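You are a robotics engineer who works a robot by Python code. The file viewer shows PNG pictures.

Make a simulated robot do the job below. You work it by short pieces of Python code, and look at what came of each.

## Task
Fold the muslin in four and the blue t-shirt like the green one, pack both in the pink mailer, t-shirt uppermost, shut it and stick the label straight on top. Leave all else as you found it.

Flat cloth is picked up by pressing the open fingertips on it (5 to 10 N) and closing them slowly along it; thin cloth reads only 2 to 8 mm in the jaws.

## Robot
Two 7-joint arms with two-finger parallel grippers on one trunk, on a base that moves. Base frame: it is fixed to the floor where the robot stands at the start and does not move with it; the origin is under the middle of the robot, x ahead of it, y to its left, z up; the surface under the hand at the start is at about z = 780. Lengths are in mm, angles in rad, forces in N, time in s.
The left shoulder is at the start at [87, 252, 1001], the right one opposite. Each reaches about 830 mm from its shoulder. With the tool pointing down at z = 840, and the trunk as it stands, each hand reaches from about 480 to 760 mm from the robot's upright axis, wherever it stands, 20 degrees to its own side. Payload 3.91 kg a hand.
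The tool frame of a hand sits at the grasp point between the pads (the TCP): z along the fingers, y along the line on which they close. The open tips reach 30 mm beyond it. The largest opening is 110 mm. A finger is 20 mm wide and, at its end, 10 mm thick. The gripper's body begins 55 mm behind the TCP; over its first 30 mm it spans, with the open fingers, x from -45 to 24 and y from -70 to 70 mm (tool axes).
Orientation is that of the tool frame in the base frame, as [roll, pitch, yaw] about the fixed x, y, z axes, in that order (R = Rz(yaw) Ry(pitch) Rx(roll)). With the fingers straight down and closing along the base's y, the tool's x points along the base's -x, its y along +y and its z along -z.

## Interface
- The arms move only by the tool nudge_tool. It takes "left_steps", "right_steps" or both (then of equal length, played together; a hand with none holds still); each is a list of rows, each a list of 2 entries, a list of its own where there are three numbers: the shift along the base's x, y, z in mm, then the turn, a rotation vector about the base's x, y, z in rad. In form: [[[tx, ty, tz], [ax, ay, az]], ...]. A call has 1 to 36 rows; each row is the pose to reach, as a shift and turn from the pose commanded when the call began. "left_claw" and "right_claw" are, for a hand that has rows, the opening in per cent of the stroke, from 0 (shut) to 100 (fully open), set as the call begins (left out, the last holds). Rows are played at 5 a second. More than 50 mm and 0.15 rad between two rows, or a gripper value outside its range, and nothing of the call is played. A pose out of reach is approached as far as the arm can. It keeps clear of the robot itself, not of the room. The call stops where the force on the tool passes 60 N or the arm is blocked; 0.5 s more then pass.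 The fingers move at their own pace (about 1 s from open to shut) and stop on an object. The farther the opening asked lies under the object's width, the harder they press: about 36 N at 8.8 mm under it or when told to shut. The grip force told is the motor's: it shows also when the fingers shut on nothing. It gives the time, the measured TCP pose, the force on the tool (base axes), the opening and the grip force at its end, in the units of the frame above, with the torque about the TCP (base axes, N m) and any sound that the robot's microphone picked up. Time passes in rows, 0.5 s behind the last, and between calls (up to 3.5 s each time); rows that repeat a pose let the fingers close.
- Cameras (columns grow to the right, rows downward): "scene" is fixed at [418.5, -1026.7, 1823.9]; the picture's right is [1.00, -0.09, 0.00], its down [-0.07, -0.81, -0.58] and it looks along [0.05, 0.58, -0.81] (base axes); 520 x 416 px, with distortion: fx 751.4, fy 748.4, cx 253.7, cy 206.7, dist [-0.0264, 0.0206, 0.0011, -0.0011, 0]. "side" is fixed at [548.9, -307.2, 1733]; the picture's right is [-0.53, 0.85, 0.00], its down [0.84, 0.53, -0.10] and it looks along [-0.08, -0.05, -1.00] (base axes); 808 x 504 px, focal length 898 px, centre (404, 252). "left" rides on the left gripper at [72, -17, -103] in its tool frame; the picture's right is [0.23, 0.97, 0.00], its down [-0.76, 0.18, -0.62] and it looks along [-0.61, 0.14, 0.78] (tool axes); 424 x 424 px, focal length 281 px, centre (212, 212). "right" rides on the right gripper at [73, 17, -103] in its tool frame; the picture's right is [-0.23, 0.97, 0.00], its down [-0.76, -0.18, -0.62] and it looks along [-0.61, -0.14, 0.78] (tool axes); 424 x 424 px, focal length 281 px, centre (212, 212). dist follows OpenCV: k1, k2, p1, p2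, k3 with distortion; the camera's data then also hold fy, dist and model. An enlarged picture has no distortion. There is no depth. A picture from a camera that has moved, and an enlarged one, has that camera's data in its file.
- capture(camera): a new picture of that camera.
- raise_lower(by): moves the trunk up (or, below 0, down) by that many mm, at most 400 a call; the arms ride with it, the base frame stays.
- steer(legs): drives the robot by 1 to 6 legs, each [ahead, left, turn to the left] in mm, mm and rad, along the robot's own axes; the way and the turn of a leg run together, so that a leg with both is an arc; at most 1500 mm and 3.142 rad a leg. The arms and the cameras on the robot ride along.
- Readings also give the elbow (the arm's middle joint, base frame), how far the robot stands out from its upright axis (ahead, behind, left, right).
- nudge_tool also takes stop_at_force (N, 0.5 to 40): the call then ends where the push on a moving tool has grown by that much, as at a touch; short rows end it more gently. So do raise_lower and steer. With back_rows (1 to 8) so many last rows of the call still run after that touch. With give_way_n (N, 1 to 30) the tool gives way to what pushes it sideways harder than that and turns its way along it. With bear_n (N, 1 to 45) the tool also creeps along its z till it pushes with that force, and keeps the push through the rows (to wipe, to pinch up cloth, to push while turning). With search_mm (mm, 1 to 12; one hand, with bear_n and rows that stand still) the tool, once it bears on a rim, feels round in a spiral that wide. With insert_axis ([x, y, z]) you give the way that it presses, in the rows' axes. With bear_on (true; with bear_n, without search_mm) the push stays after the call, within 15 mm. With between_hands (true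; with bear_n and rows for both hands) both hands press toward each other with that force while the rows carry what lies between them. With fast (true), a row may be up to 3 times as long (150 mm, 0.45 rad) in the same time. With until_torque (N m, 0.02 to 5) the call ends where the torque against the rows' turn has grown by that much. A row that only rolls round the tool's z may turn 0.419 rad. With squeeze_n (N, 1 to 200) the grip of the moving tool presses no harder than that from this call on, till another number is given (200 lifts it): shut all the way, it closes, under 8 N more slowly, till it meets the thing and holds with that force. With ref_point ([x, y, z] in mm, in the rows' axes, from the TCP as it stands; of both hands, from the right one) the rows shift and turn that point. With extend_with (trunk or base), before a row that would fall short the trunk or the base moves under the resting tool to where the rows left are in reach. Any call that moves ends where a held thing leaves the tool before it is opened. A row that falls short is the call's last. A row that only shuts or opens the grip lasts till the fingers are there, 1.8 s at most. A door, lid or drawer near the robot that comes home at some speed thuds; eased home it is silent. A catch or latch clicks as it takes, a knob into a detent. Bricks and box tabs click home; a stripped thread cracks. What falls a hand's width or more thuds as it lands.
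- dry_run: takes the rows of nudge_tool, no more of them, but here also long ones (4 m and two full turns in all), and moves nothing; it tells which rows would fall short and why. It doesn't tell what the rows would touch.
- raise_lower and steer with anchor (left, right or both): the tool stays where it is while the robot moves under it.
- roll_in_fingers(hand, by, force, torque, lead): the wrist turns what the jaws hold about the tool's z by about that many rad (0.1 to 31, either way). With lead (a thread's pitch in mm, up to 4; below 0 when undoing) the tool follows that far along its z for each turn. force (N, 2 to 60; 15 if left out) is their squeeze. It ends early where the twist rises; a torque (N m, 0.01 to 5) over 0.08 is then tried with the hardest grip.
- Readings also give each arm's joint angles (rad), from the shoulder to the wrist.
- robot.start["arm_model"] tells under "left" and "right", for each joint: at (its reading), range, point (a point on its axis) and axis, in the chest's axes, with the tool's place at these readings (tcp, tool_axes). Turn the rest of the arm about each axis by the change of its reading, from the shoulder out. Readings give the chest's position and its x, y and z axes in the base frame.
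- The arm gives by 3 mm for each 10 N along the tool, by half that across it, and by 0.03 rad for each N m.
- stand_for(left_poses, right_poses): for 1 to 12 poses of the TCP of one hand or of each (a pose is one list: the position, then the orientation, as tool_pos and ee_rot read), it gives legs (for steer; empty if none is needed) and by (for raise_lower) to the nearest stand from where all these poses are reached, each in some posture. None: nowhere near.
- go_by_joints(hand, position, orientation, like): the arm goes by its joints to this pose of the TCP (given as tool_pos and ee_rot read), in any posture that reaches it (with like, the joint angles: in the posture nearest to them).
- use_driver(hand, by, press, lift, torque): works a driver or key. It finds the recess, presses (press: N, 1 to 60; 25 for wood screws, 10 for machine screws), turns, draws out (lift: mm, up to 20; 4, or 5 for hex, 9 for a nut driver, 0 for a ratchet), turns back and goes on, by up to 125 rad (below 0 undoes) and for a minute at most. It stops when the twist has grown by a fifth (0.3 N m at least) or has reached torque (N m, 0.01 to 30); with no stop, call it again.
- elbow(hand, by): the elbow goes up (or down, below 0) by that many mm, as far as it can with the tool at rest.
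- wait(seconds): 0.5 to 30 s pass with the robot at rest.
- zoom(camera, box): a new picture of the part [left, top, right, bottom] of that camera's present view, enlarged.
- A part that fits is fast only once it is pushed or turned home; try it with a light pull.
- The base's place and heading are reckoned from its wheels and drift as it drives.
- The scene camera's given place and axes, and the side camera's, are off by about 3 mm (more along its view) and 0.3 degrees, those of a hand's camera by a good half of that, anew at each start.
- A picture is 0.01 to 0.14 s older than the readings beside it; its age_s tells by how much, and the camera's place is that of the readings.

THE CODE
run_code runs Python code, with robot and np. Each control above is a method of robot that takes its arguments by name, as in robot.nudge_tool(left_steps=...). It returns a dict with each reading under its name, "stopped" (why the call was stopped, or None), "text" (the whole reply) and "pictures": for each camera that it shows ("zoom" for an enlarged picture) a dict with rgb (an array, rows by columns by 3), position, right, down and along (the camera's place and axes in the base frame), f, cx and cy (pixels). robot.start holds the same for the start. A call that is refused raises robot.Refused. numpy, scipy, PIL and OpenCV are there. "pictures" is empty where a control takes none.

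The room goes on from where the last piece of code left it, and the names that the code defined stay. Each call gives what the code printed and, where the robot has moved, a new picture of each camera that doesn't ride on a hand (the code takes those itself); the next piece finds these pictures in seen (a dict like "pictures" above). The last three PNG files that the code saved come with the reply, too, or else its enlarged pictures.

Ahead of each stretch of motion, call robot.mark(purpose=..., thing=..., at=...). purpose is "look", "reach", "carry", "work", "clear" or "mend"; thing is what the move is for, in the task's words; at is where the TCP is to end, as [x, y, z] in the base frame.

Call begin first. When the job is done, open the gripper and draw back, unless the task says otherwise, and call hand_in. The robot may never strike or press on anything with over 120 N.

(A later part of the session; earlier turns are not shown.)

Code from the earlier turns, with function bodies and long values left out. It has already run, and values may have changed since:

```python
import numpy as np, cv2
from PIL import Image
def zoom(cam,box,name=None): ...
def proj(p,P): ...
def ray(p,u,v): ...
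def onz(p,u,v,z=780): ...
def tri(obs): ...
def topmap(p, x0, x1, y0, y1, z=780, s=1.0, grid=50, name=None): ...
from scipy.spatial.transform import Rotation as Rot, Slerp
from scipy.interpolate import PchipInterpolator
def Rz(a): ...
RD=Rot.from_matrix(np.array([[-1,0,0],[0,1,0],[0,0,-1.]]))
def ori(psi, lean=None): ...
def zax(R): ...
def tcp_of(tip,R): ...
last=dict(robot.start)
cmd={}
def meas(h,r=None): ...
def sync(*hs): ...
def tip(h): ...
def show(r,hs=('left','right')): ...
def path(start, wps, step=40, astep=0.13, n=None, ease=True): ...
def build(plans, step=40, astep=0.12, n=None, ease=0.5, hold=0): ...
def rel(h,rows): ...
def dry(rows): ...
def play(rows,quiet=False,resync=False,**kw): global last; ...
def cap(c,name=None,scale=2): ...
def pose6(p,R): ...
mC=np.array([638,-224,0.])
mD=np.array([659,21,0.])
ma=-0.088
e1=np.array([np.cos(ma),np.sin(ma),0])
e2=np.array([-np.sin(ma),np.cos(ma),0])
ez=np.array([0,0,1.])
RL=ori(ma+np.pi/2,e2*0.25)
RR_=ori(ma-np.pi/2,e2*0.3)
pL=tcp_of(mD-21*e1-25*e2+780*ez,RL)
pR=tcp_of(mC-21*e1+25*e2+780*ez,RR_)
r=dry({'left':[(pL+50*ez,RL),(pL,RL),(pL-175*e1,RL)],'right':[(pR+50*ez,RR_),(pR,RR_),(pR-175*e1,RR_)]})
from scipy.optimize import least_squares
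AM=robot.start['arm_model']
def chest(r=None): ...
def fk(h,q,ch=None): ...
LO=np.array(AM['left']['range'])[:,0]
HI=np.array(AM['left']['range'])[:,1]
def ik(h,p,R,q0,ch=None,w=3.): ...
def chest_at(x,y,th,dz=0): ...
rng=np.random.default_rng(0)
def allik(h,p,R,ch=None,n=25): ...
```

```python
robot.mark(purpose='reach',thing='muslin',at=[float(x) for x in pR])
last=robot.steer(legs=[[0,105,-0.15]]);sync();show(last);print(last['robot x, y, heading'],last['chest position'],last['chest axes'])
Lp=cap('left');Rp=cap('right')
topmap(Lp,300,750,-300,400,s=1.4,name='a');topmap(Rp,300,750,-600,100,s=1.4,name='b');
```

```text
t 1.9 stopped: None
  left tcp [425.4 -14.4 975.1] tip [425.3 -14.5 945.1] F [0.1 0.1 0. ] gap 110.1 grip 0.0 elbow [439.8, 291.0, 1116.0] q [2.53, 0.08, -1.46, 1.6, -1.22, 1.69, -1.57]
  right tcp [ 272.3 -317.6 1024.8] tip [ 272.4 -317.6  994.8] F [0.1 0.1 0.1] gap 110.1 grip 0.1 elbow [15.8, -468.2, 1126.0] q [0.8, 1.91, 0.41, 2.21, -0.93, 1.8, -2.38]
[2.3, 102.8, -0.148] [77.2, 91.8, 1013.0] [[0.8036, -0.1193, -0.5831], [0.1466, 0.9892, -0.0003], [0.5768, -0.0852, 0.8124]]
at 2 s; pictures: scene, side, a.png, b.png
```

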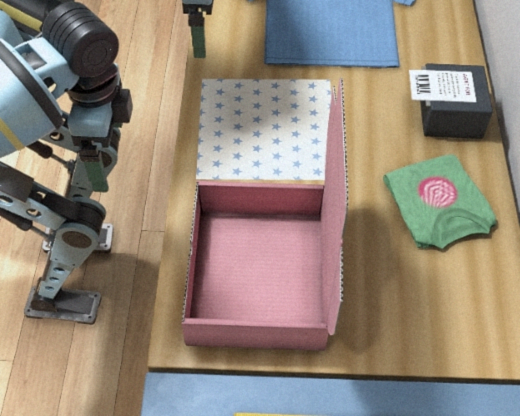

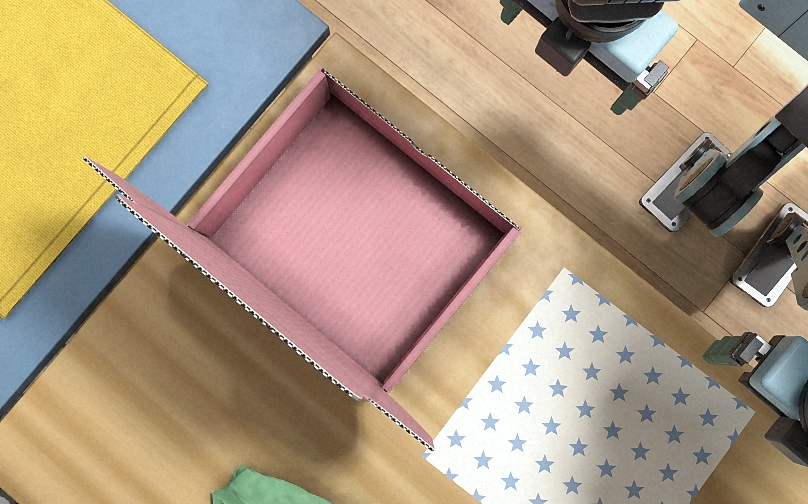

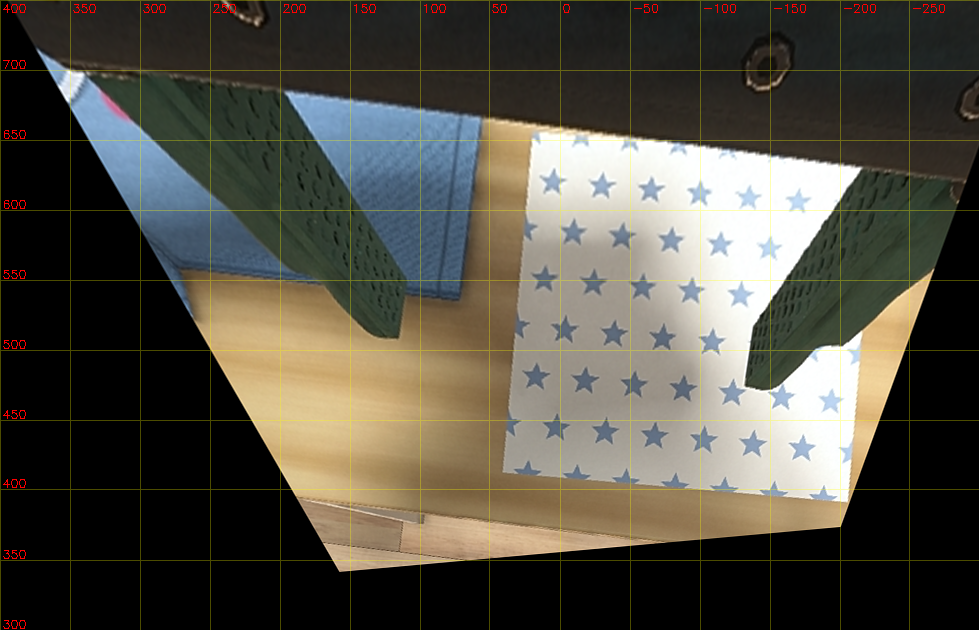

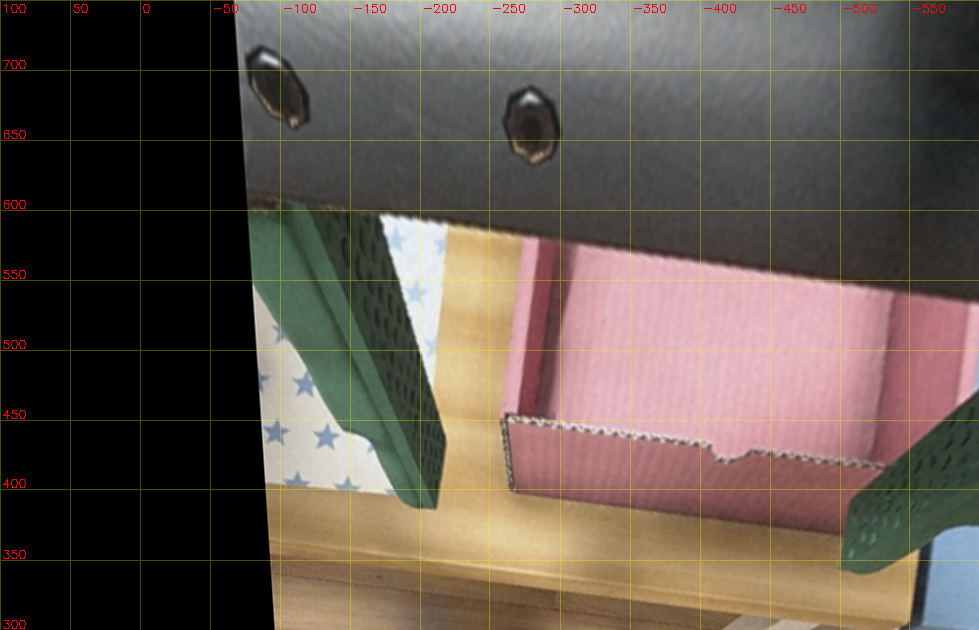

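```python
hovL=(pL+70*ez-10*e1,RL);hovR=(pR+70*ez-25*e1+15*e2,RR_)
rows=build({'left':[hovL],'right':[hovR]});print(len(rows['left']));dry(rows)
qg,e,pts=ik('right',hovR[0],hovR[1],np.array([2.3,.35,-1.8,1.2,-1.6,1.6,-.86]));print(np.round(qg,2).tolist(),e,pts[3])
q0=np.array(last['right_joint angles'])
for u in np.linspace(0,1,11):
    p,Rm,pts=fk('right',q0+(qg-q0)*u);print(round(u,1),p,np.round(Rm[:,2],2).tolist(),pts[3],pts[5])
```

```text
17
right hand would fall short: row 14, 15, 16, 17 (row 14: joint 2 at its end (1 is at the shoulder); short by 21.0 mm and 0.087 rad; another posture of the arm reaches the last pose; with extend_with the robot looks for a place from which the rows are in reach)
[2.4, 0.38, -1.74, 1.28, -1.56, 1.76, -0.77] 0.00997851821947981 [ 353.6 -299.3 1063.4]
0.0 [ 272.1 -317.7 1024.4] [0.0, 0.0, -1.0] [  16.3 -467.3 1126.1] [ 271.6 -317.8 1214.3]
0.1 [ 290.1 -349.2 1003.8] [0.05, 0.16, -0.99] [  14.  -483.2 1074.3] [ 280.3 -379.5 1191.1]
0.2 [ 315.5 -367.3  973.5] [0.08, 0.3, -0.95] [  29.  -492.1 1024.5] [ 300.6 -423.8 1154.2]
0.3 [ 349.2 -368.3  938.9] [0.07, 0.41, -0.91] [  59.6 -493.4  981.8] [ 335.3 -445.3 1112. ]
0.4 [ 389.2 -351.4  905.9] [0.04, 0.47, -0.88] [ 102.7 -486.9  950.9] [ 382.4 -441.3 1073.1]
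0.5 [ 431.3 -319.6  878.8] [-0.02, 0.49, -0.87] [ 153.6 -472.5  934.6] [ 435.9 -412.8 1044.2]
0.6 [ 471.2 -278.8  859.4] [-0.09, 0.45, -0.89] [ 207.2 -450.4  934.4] [ 488.4 -364.3 1028.1]
0.7 [ 506.4 -236.8  848. ] [-0.14, 0.35, -0.93] [ 258.1 -421.1  949.8] [ 533.2 -302.4 1024.2]
0.8 [ 537.4 -201.7  845.2] [-0.15, 0.18, -0.97] [ 301.7 -385.5  978.7] [ 566.6 -235.5 1029.8]
0.9 [ 566.7 -179.2  853.5] [-0.12, -0.04, -0.99] [ 334.3 -344.5 1018. ] [ 588.6 -171.2 1042. ]
1.0 [ 596.5 -171.3  878.7] [-0.03, -0.29, -0.96] [ 353.6 -299.3 1063.4] [ 601.5 -115.5 1060.1]
at 2 s; pictures: scene, side
```

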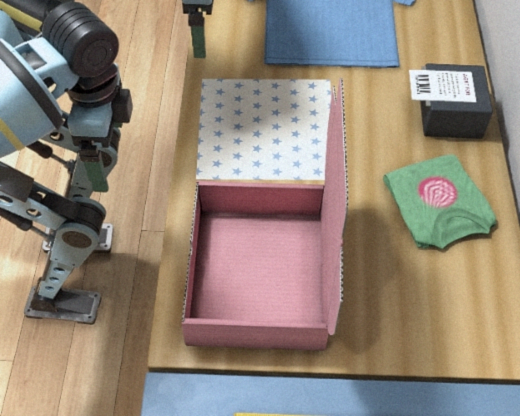

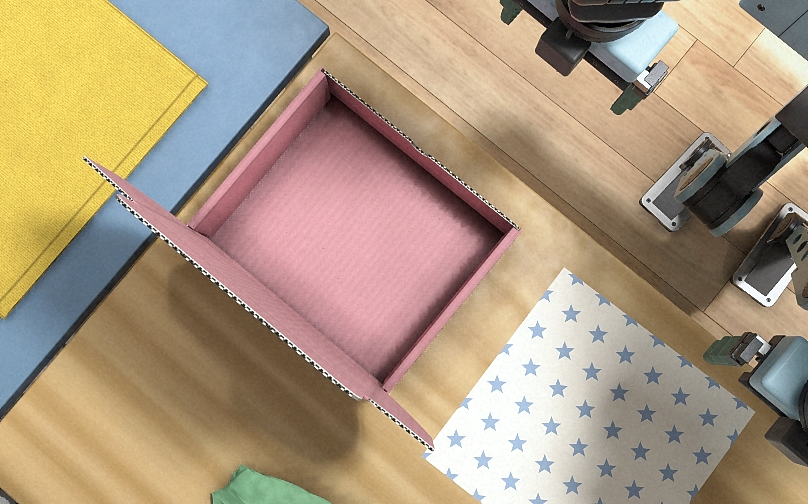

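```python
for tgt in ([450,-170,1000],[480,-165,990],[500,-160,1000]):
  for qi in ([2.0,.8,-1.5,1.8,-1.2,1.6,-.86],[2.3,.8,-1.8,1.8,-1.2,1.6,-.86]):
    qg,e,pts=ik('right',np.array(tgt,float),ori(ma-np.pi/2,e2*0.12),np.array(qi));print(tgt,np.round(qg,2).tolist(),round(e,2),pts[3])
    print('   ',[ (fk('right',q0+(qg-q0)*u)[0]).round().astype(int).tolist() for u in np.linspace(0.2,.9,8)])
# rows only, by a lower way
for via in ([330,-330,930],[300,-400,950],[420,-330,930]):
    rows=build({'right':[(np.array(via,float),ori(-.6)),(np.array([480,-190,920.]),ori(-1.3,e2*.15)),hovR]});dry(rows)
```

```text
[450, -170, 1000] [2.53, 0.7, -1.43, 1.83, -1.27, 1.95, -0.45] 0.02 [ 281.9 -387.6 1095.6]
    [[286, -345, 996], [303, -343, 981], [326, -331, 968], [352, -309, 962], [378, -281, 961], [402, -250, 965], [421, -219, 974], [437, -191, 985]]
[450, -170, 1000] [2.72, 0.71, -1.67, 1.83, -1.18, 1.81, -0.51] 0.02 [ 262.9 -385.5 1135.8]
    [[288, -341, 995], [307, -335, 979], [332, -318, 968], [359, -292, 963], [384, -261, 964], [405, -229, 968], [423, -200, 976], [437, -179, 986]]
[480, -165, 990] [2.51, 0.65, -1.45, 1.73, -1.33, 1.93, -0.51] 0.02 [ 296.5 -373.6 1092.5]
    [[291, -350, 994], [312, -349, 977], [338, -336, 963], [368, -314, 954], [397, -284, 951], [424, -250, 955], [446, -216, 963], [465, -187, 974]]
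[480, -165, 990] [2.68, 0.64, -1.69, 1.73, -1.22, 1.79, -0.56] 0.02 [ 279.9 -371.  1132.2]
    [[293, -344, 992], [316, -339, 975], [344, -322, 962], [374, -295, 955], [402, -262, 954], [427, -227, 958], [447, -196, 964], [464, -174, 974]]
[500, -160, 1000] [2.52, 0.59, -1.47, 1.63, -1.34, 1.94, -0.56] 0.02 [ 306.2 -358.8 1099.6]
    [[295, -353, 995], [318, -353, 977], [347, -340, 963], [379, -317, 955], [411, -285, 953], [440, -250, 957], [464, -214, 967], [484, -183, 981]]
[500, -160, 1000] [2.69, 0.59, -1.7, 1.63, -1.22, 1.8, -0.6] 0.02 [ 290.2 -356.  1137.3]
    [[297, -348, 993], [321, -343, 976], [352, -326, 963], [385, -298, 956], [416, -263, 955], [443, -226, 960], [465, -194, 968], [483, -170, 981]]
right hand would fall short: row 14, 15, 16, 17 (row 14: joint 2 at its end (1 is at the shoulder); short by 15.0 mm and 0.035 rad; another posture of the arm reaches the last pose; with extend_with the robot looks for a place from which the rows are in reach)
right hand would fall short: row 19, 20, 21, 22, 23 (row 19: joint 2 at its end (1 is at the shoulder); short by 11.0 mm and 0.035 rad; another posture of the arm reaches the last pose; with extend_with the robot looks for a place from which the rows are in reach)
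right hand would fall short: row 14, 15, 16, 17 (row 14: joint 2 at its end (1 is at the shoulder); short by 7.0 mm and 0.017 rad; another posture of the arm reaches the last pose; with extend_with the robot looks for a place from which the rows are in reach)
at 2 s; pictures: scene, side
```

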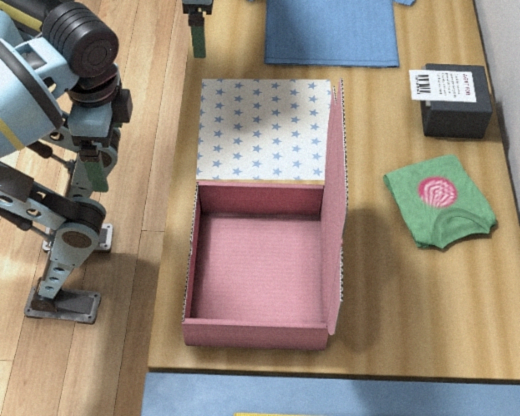

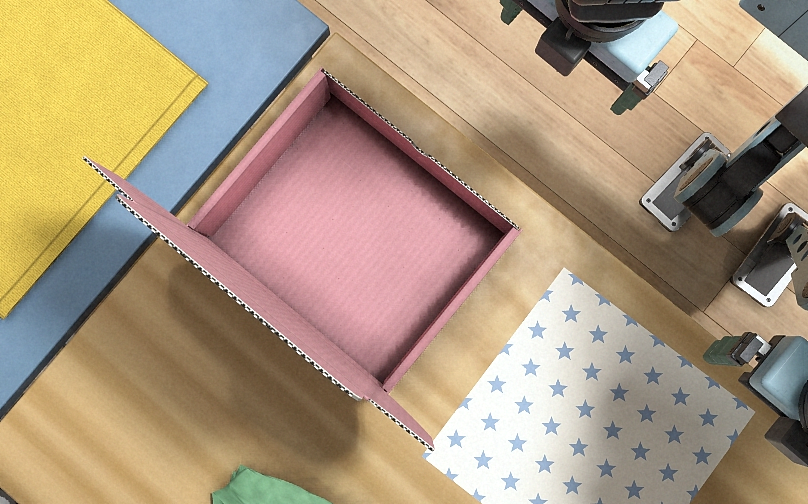

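```python
robot.mark(purpose='reach',thing='muslin',at=[float(x) for x in pL])
rows=build({'left':[hovL]});play(rows,left_claw=30)
robot.mark(purpose='reach',thing='muslin',at=[float(x) for x in pR])
tg=np.array([475,-170,965.]);Rg=ori(ma-np.pi/2,e2*0.15)
qg,e,pts=ik('right',tg,Rg,np.array([2.4,.7,-1.55,1.8,-1.3,1.8,-.55]));print(qg,e,pts[3])
print([ (fk('right',q0+(qg-q0)*u)[0]).round().astype(int).tolist() for u in np.linspace(0.2,.9,8)])
last=robot.go_by_joints(hand='right',position=pose6(tg,Rg)[:3],orientation=pose6(tg,Rg)[3:],like=[float(x) for x in qg]);sync('right');show(last)
Lp=cap('left','c');Rp=cap('right','b')
```

```text
t 5.7 stopped: None
  left tcp [626.8   6.2 878.8] tip [626.1  -1.1 849.7] F [-0.2  0.   0. ] gap 33.0 grip 0.1 elbow [459.9, 309.2, 1049.0] q [2.34, 0.15, -1.64, 1.08, -1.28, 1.4, -0.59]
   left joints allow a turn about the tool's z of: [2.443, -4.014]
[ 2.5  0.7 -1.5  1.8 -1.3  1.9 -0.5] 0.00434000049891741 [ 291.4 -380.  1090.6]
[[291, -348, 989], [311, -345, 970], [337, -331, 954], [366, -308, 943], [394, -278, 939], [419, -244, 939], [441, -213, 944], [459, -187, 952]]
t 10.0 stopped: None
  left tcp [626.6   6.  879.1] tip [626.   -1.3 850. ] F [-0.2  0.   0.1] gap 33.0 grip 0.1 elbow [460.0, 308.9, 1047.9] q [2.34, 0.15, -1.63, 1.08, -1.29, 1.4, -0.59]
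  right tcp [ 474.8 -169.9  965.4] tip [ 474.5 -174.4  935.7] F [-0.1  0.   0.1] gap 110.1 grip 0.1 elbow [291.0, -380.0, 1092.0] q [2.52, 0.67, -1.54, 1.79, -1.34, 1.88, -0.5]
at 10 s; pictures: scene, side, c.png, b.png
```

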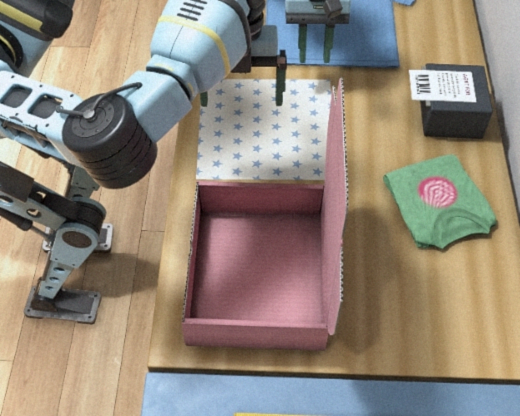

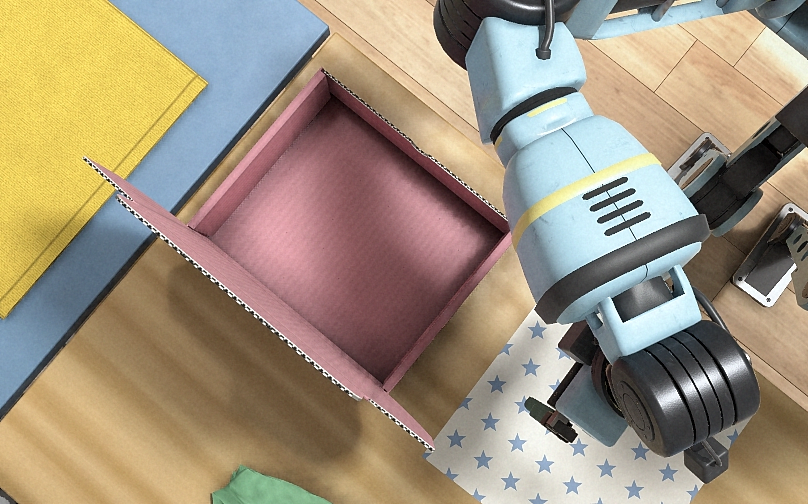

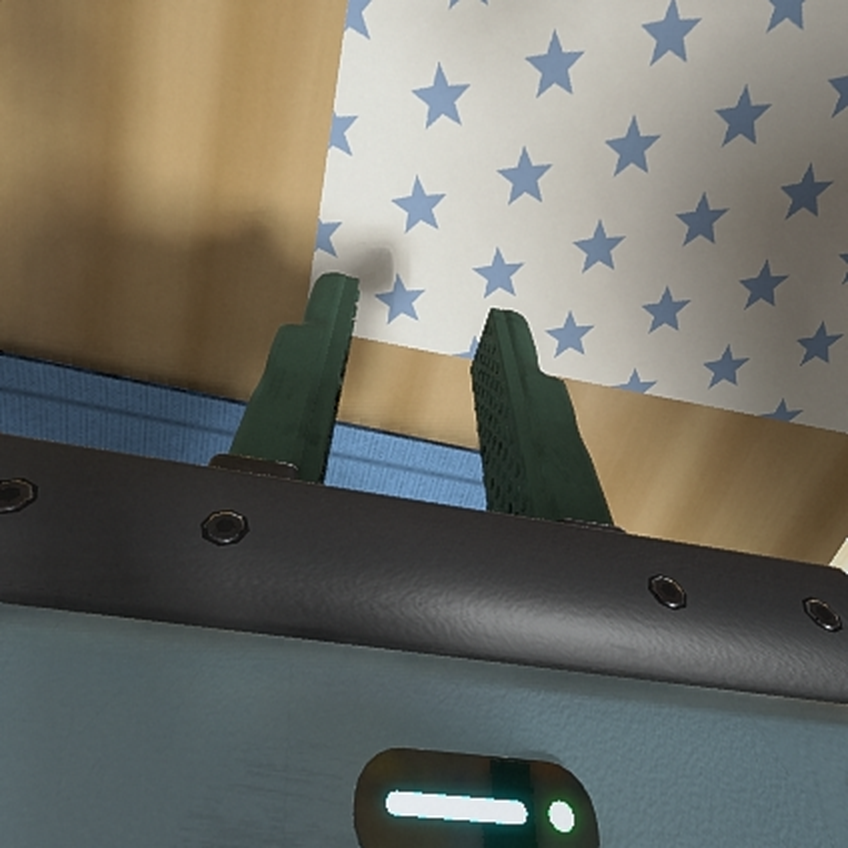

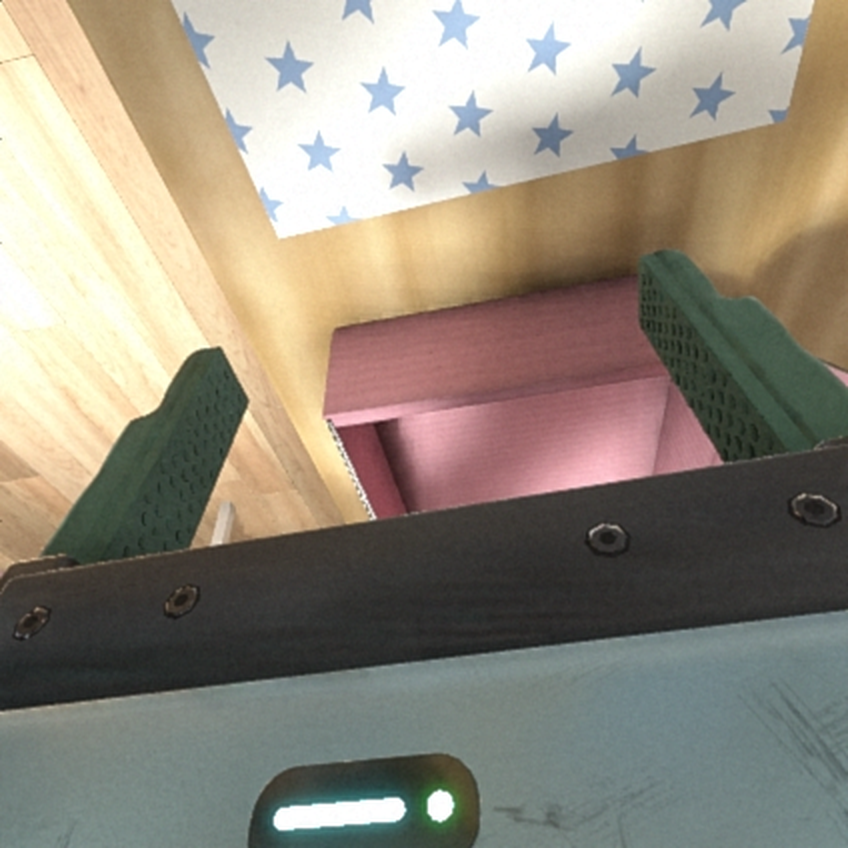

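```python
print('R: B',onz(Rp,280/2,239/2),'C',onz(Rp,787/2,121/2))
print('L: far edge',onz(Lp,348/2,0),onz(Lp,311/2,280/2),' left edge',onz(Lp,360/2,336/2),onz(Lp,846/2,433/2))
hovR=(pR+45*ez-8*e1+10*e2,RR_)
rows=build({'right':[hovR]});dry(rows);play(rows,right_claw=30)
Rp2=cap('right','b')
topmap(Lp,560,700,-100,80,s=4,grid=20,name='c');topmap(Rp2,540,680,-280,-100,s=4,grid=20,name='a');
```

```text
R: B [ 390.4 -205.6  780. ] C [ 641.8 -229.9  780. ]
L: far edge [656.5 -85.6 780. ] [663.8   2.4 780. ]  left edge [643.7  21.9 780. ] [424.3  41.5 780. ]
every row is in reach
t 11.6 stopped: None
  right tcp [ 613.3 -178.2  852.6] tip [ 612.2 -186.9  823.9] F [-0.2  0.1  0.1] gap 32.6 grip 0.2 elbow [360.9, -290.1, 1047.8] q [2.35, 0.34, -1.76, 1.18, -1.59, 1.72, -0.82]
   right joints allow a turn about the tool's z of: [3.84, -2.094]
at 12 s; pictures: scene, side, b.png, c.png, a.png
```

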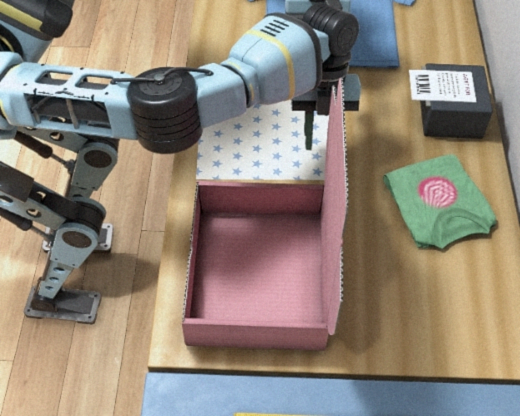

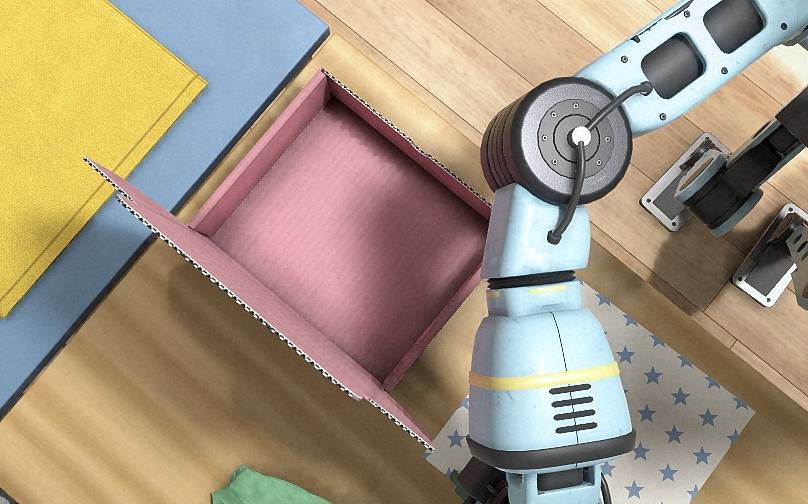

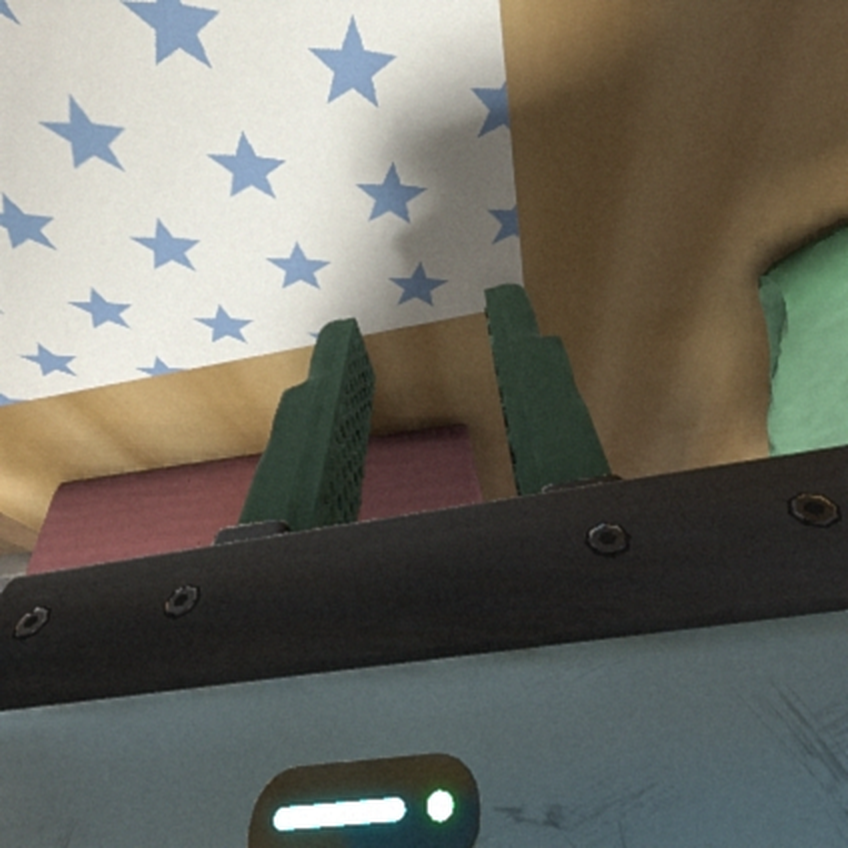

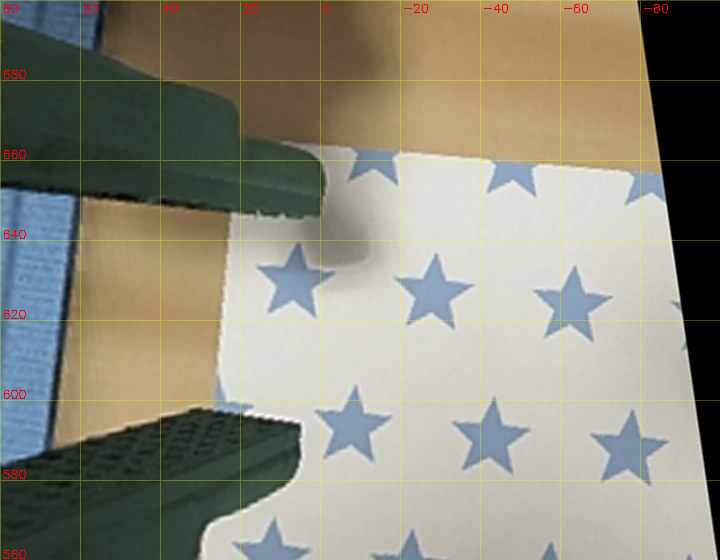

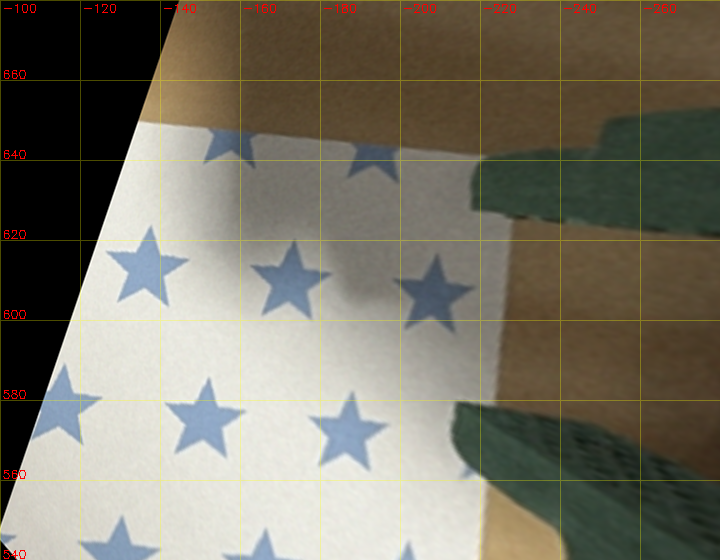

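```python
Dl=np.array([665.5,20,0]);Cr=np.array([640.5,-229,0])
RL=ori(ma+np.pi/2,e2*0.25);RR_=ori(ma-np.pi/2,e2*0.37)
tL=Dl-21*e1-24*e2;tR=Cr-21*e1+25*e2
gL=tcp_of(tL+783*ez,RL);gR=tcp_of(tR+784*ez,RR_)
robot.mark(purpose='reach',thing='muslin',at=[float(x) for x in gL])
rows=build({'left':[(gL-6*zax(RL),RL)],'right':[(gR-6*zax(RR_),RR_)]},step=20);play(rows)
rows={h:[cmd[h]]*6 for h in ('left','right')}
r=play(rows,bear_n=7,resync=True)
cap('left','c');cap('right','b');
```

```text
t 12.9 stopped: None
  left tcp [642.7   6.8 818.1] tip [642.1  -0.5 789. ] F [-0.1  0.   0. ] gap 33.0 grip 0.2 elbow [462.1, 300.2, 1013.9] q [2.24, 0.12, -1.66, 1.0, -1.34, 1.32, -0.66]
  right tcp [ 622.4 -189.4  817.2] tip [ 621.4 -200.1  789.2] F [0.  0.3 0.2] gap 32.6 grip 0.2 elbow [367.1, -280.0, 1031.0] q [2.3, 0.31, -1.81, 1.12, -1.66, 1.68, -0.84]
   left joints allow a turn about the tool's z of: [2.269, -4.014] | right joints allow a turn about the tool's z of: [3.84, -2.094]
t 14.3 stopped: None
  left tcp [642.7   3.7 806.1] tip [642.1  -3.6 777. ] F [-0.2  1.6  7.8] gap 33.0 grip 0.6 elbow [462.0, 294.9, 1007.0] q [2.22, 0.11, -1.67, 0.98, -1.35, 1.31, -0.67]
  right tcp [ 622.8 -190.7  814.1] tip [ 621.9 -201.4  786.1] F [0.2 1.  6.6] gap 32.6 grip 0.0 elbow [367.1, -281.0, 1028.8] q [2.3, 0.31, -1.81, 1.12, -1.66, 1.67, -0.84]
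   left joints allow a turn about the tool's z of: [2.269, -3.665] | right joints allow a turn about the tool's z of: [3.84, -2.094]
at 14 s; pictures: scene, side, c.png, b.png
```

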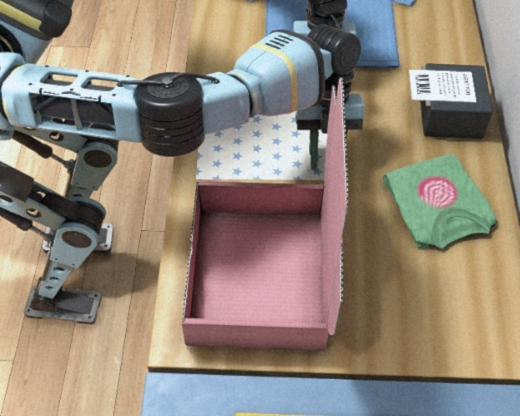

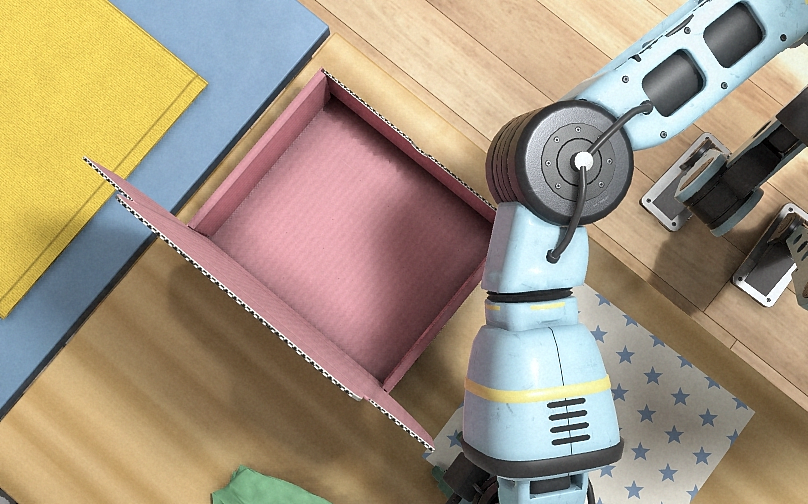

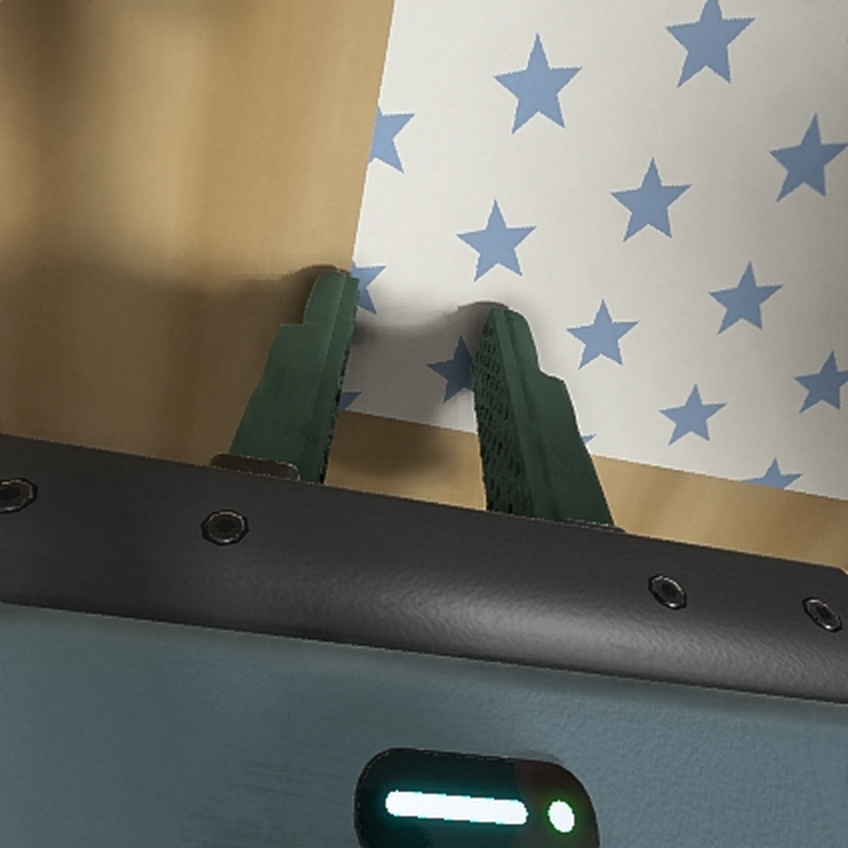

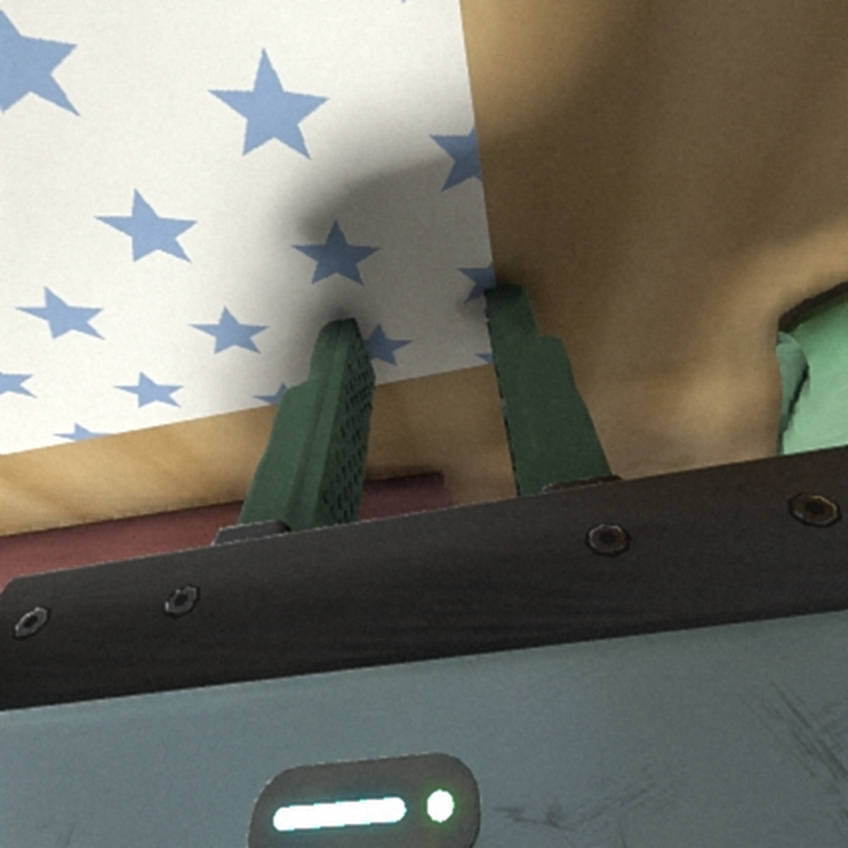

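```python
robot.mark(purpose='work',thing='muslin',at=[float(x) for x in cmd['left'][0]])
rows={h:[cmd[h]]*6 for h in ('left','right')}
r=play(rows,bear_n=7,left_claw=0,right_claw=0,squeeze_n=30,resync=True)
cap('left','c');cap('right','b');
```

```text
t 16.7 stopped: None
  left tcp [642.1   2.7 806.1] tip [641.5  -4.8 777.1] F [ 0.1 -0.3  6.9] gap 1.4 grip 29.2 elbow [462.0, 296.0, 1007.1] q [2.22, 0.11, -1.66, 0.99, -1.35, 1.3, -0.66]
  right tcp [ 622.1 -191.8  814.1] tip [ 621.3 -202.5  786.1] F [-0.1  1.3  6.8] gap 1.8 grip 35.9 elbow [366.1, -283.0, 1028.8] q [2.3, 0.32, -1.81, 1.13, -1.66, 1.67, -0.84]
   left joints allow a turn about the tool's z of: [2.269, -3.665] | right joints allow a turn about the tool's z of: [3.84, -2.094]
at 17 s; pictures: scene, side, c.png, b.png
```

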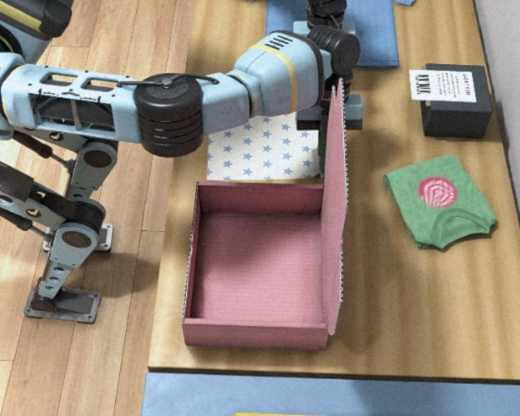

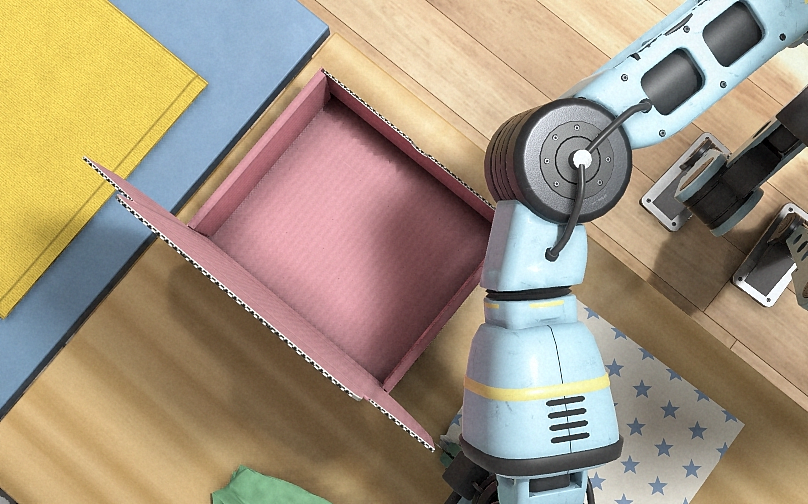

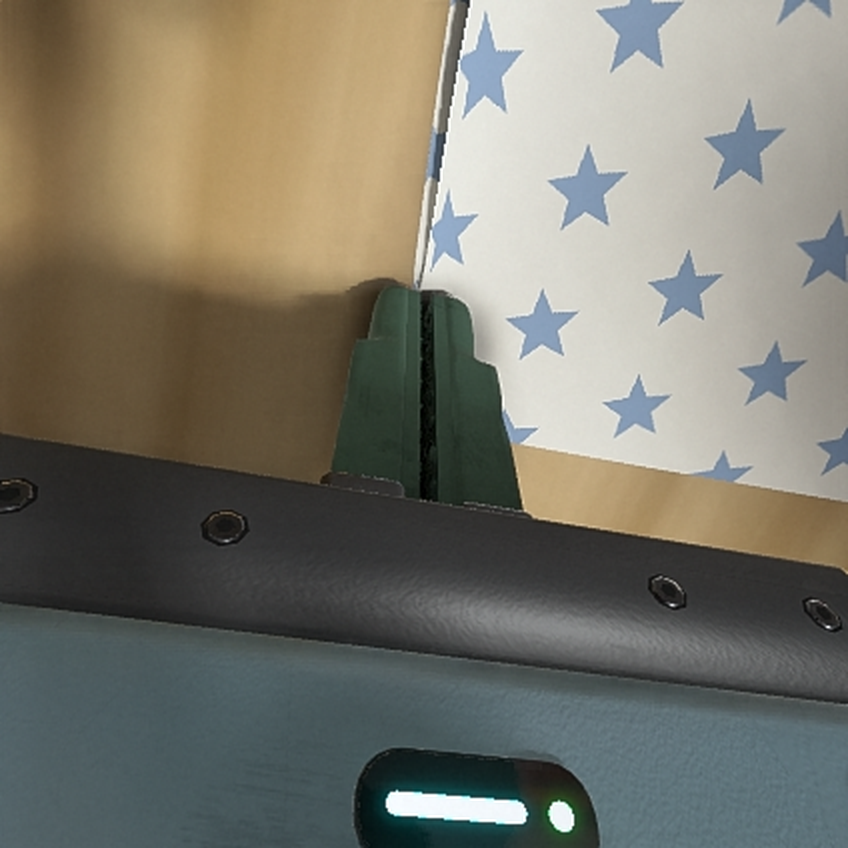

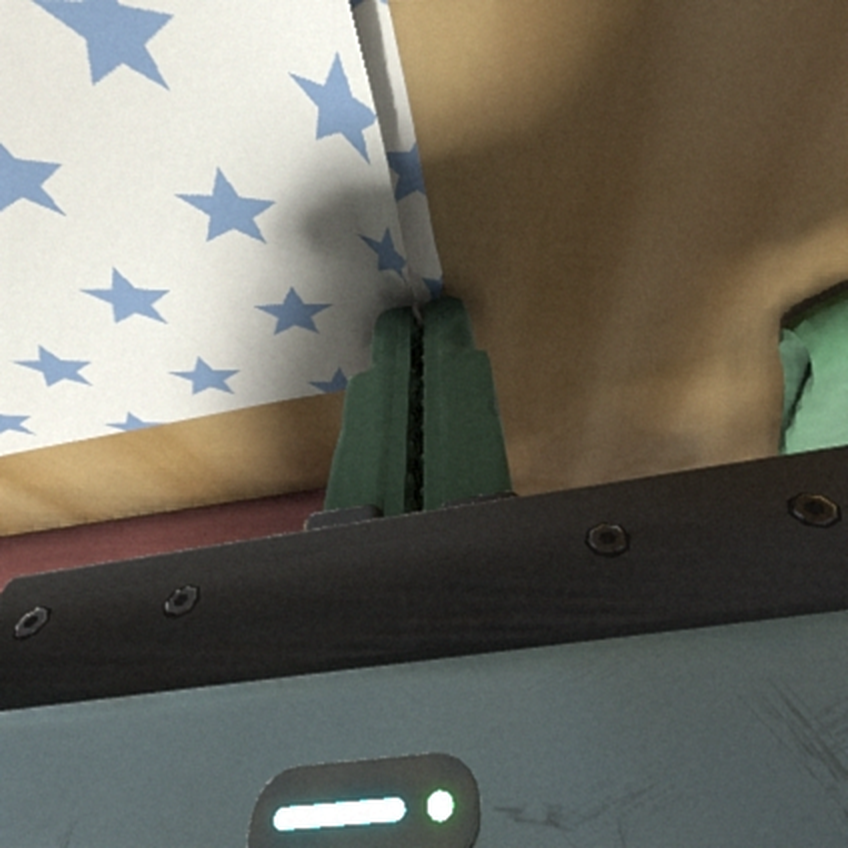

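```python
print(onz(seen['side'],745,424))
def arc(h,trav,H,zend,leanv,N=12,ease=0.6,pw=0.8):
    p0,R0=cmd[h];t0=p0+30*zax(R0);rows=[]
    for i in range(1,N+1):
        u=i/N;u=u-ease*np.sin(2*np.pi*u)/(2*np.pi)
        a=np.pi*u;s=(1-np.cos(a))/2;s=0.6*s+0.4*u
        t=t0+np.array(trav)*s+ez*(H*np.sin(a)**pw*(1-0.25*s) if i<N else 0)+ez*zend*s
        R=Rot.from_rotvec(np.cross(ez,leanv)*s)*R0
        rows.append((tcp_of(t,R),R))
    return rows
rows={h:arc(h,-174*e1,68,10,-e1*0.45,N=14) for h in ('left','right')}
print(np.array([w[0]+30*zax(w[1]) for w in rows['left']]))
r=dry(rows)
if 'every row' in r['text']:
    robot.mark(purpose='work',thing='muslin',at=[float(x) for x in rows['left'][-1][0]])
    play(rows)
    cap('left','c');cap('right','b')
```

```text
[431.2  40.6 780. ]
[[639.2  -4.6 787.4]
 [635.6  -4.3 796.9]
 [629.4  -3.7 808. ]
 [619.   -2.8 820.3]
 [602.8  -1.4 831.7]
 [580.8   0.6 839.5]
 [554.9   2.9 841.6]
 [529.    5.1 837.7]
 [507.    7.1 829.5]
 [490.8   8.5 819.6]
 [480.3   9.4 810. ]
 [474.1  10.  801.7]
 [470.5  10.3 794.7]
 [468.2  10.5 787.1]]
every row is in reach
t 20.0 stopped: None
  left tcp [456.8  18.9 810. ] tip [468.8  10.4 783.9] F [-0.7  0.   2.3] gap 1.4 grip 29.0 elbow [459.0, 360.0, 1059.9] q [2.4, 0.3, -1.84, 2.12, -2.04, 1.2, 0.39]
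  right tcp [ 437.1 -175.2  816.8] tip [ 448.1 -187.1  791.6] F [-0.4  0.8 -0.1] gap 1.8 grip 36.2 elbow [293.0, -392.0, 1045.2] q [2.39, 0.71, -1.87, 2.3, -2.01, 1.71, 0.04]
   left joints allow a turn about the tool's z of: [3.665, -3.316] | right joints allow a turn about the tool's z of: [3.142, -3.142]
at 20 s; pictures: scene, side, c.png, b.png
```

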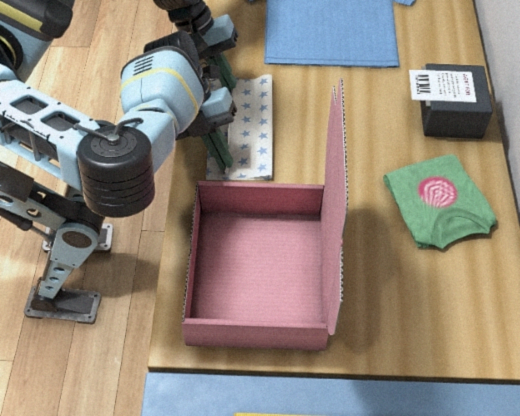

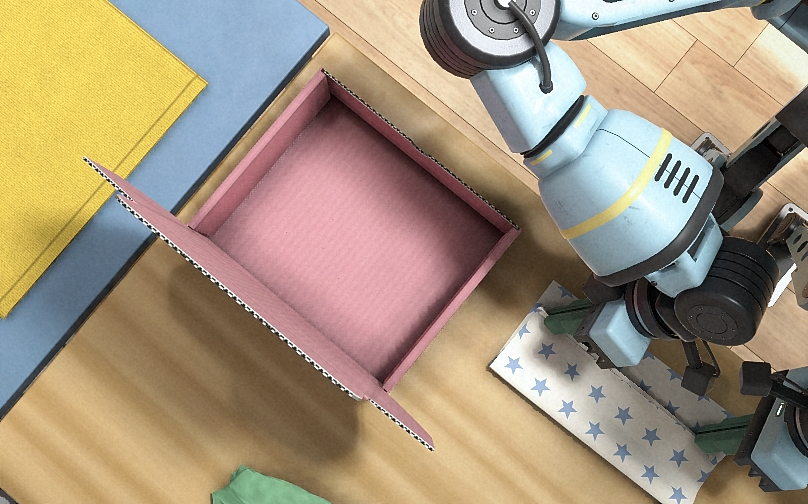

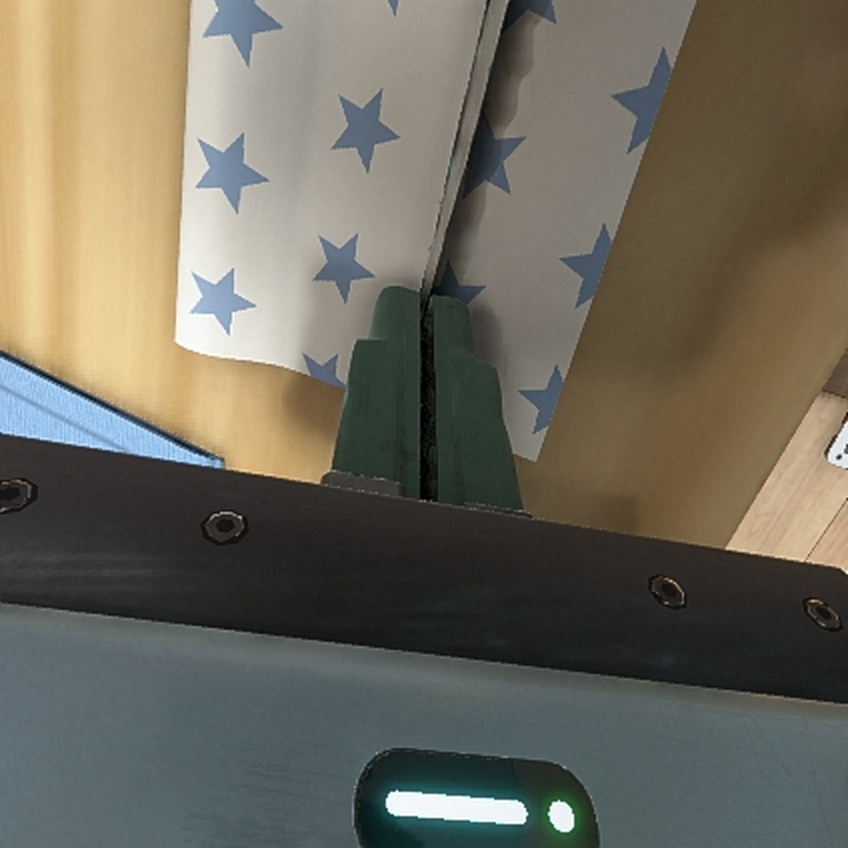

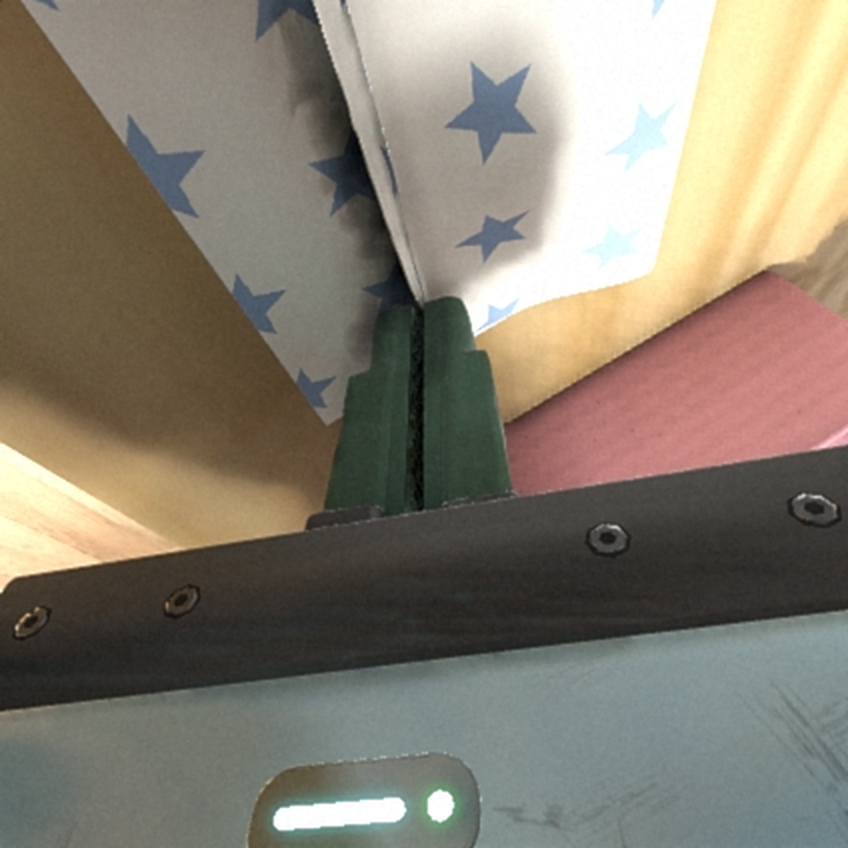

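```python
zs=zoom('side',[470,260,770,504],'z1')
topmap(zs,380,580,-240,80,s=3,grid=20,name='a',z=782);
zs2=zoom('scene',[195,65,295,190],'z2')
```

```text
at 20 s; pictures: z1.png, a.png, z2.png
```

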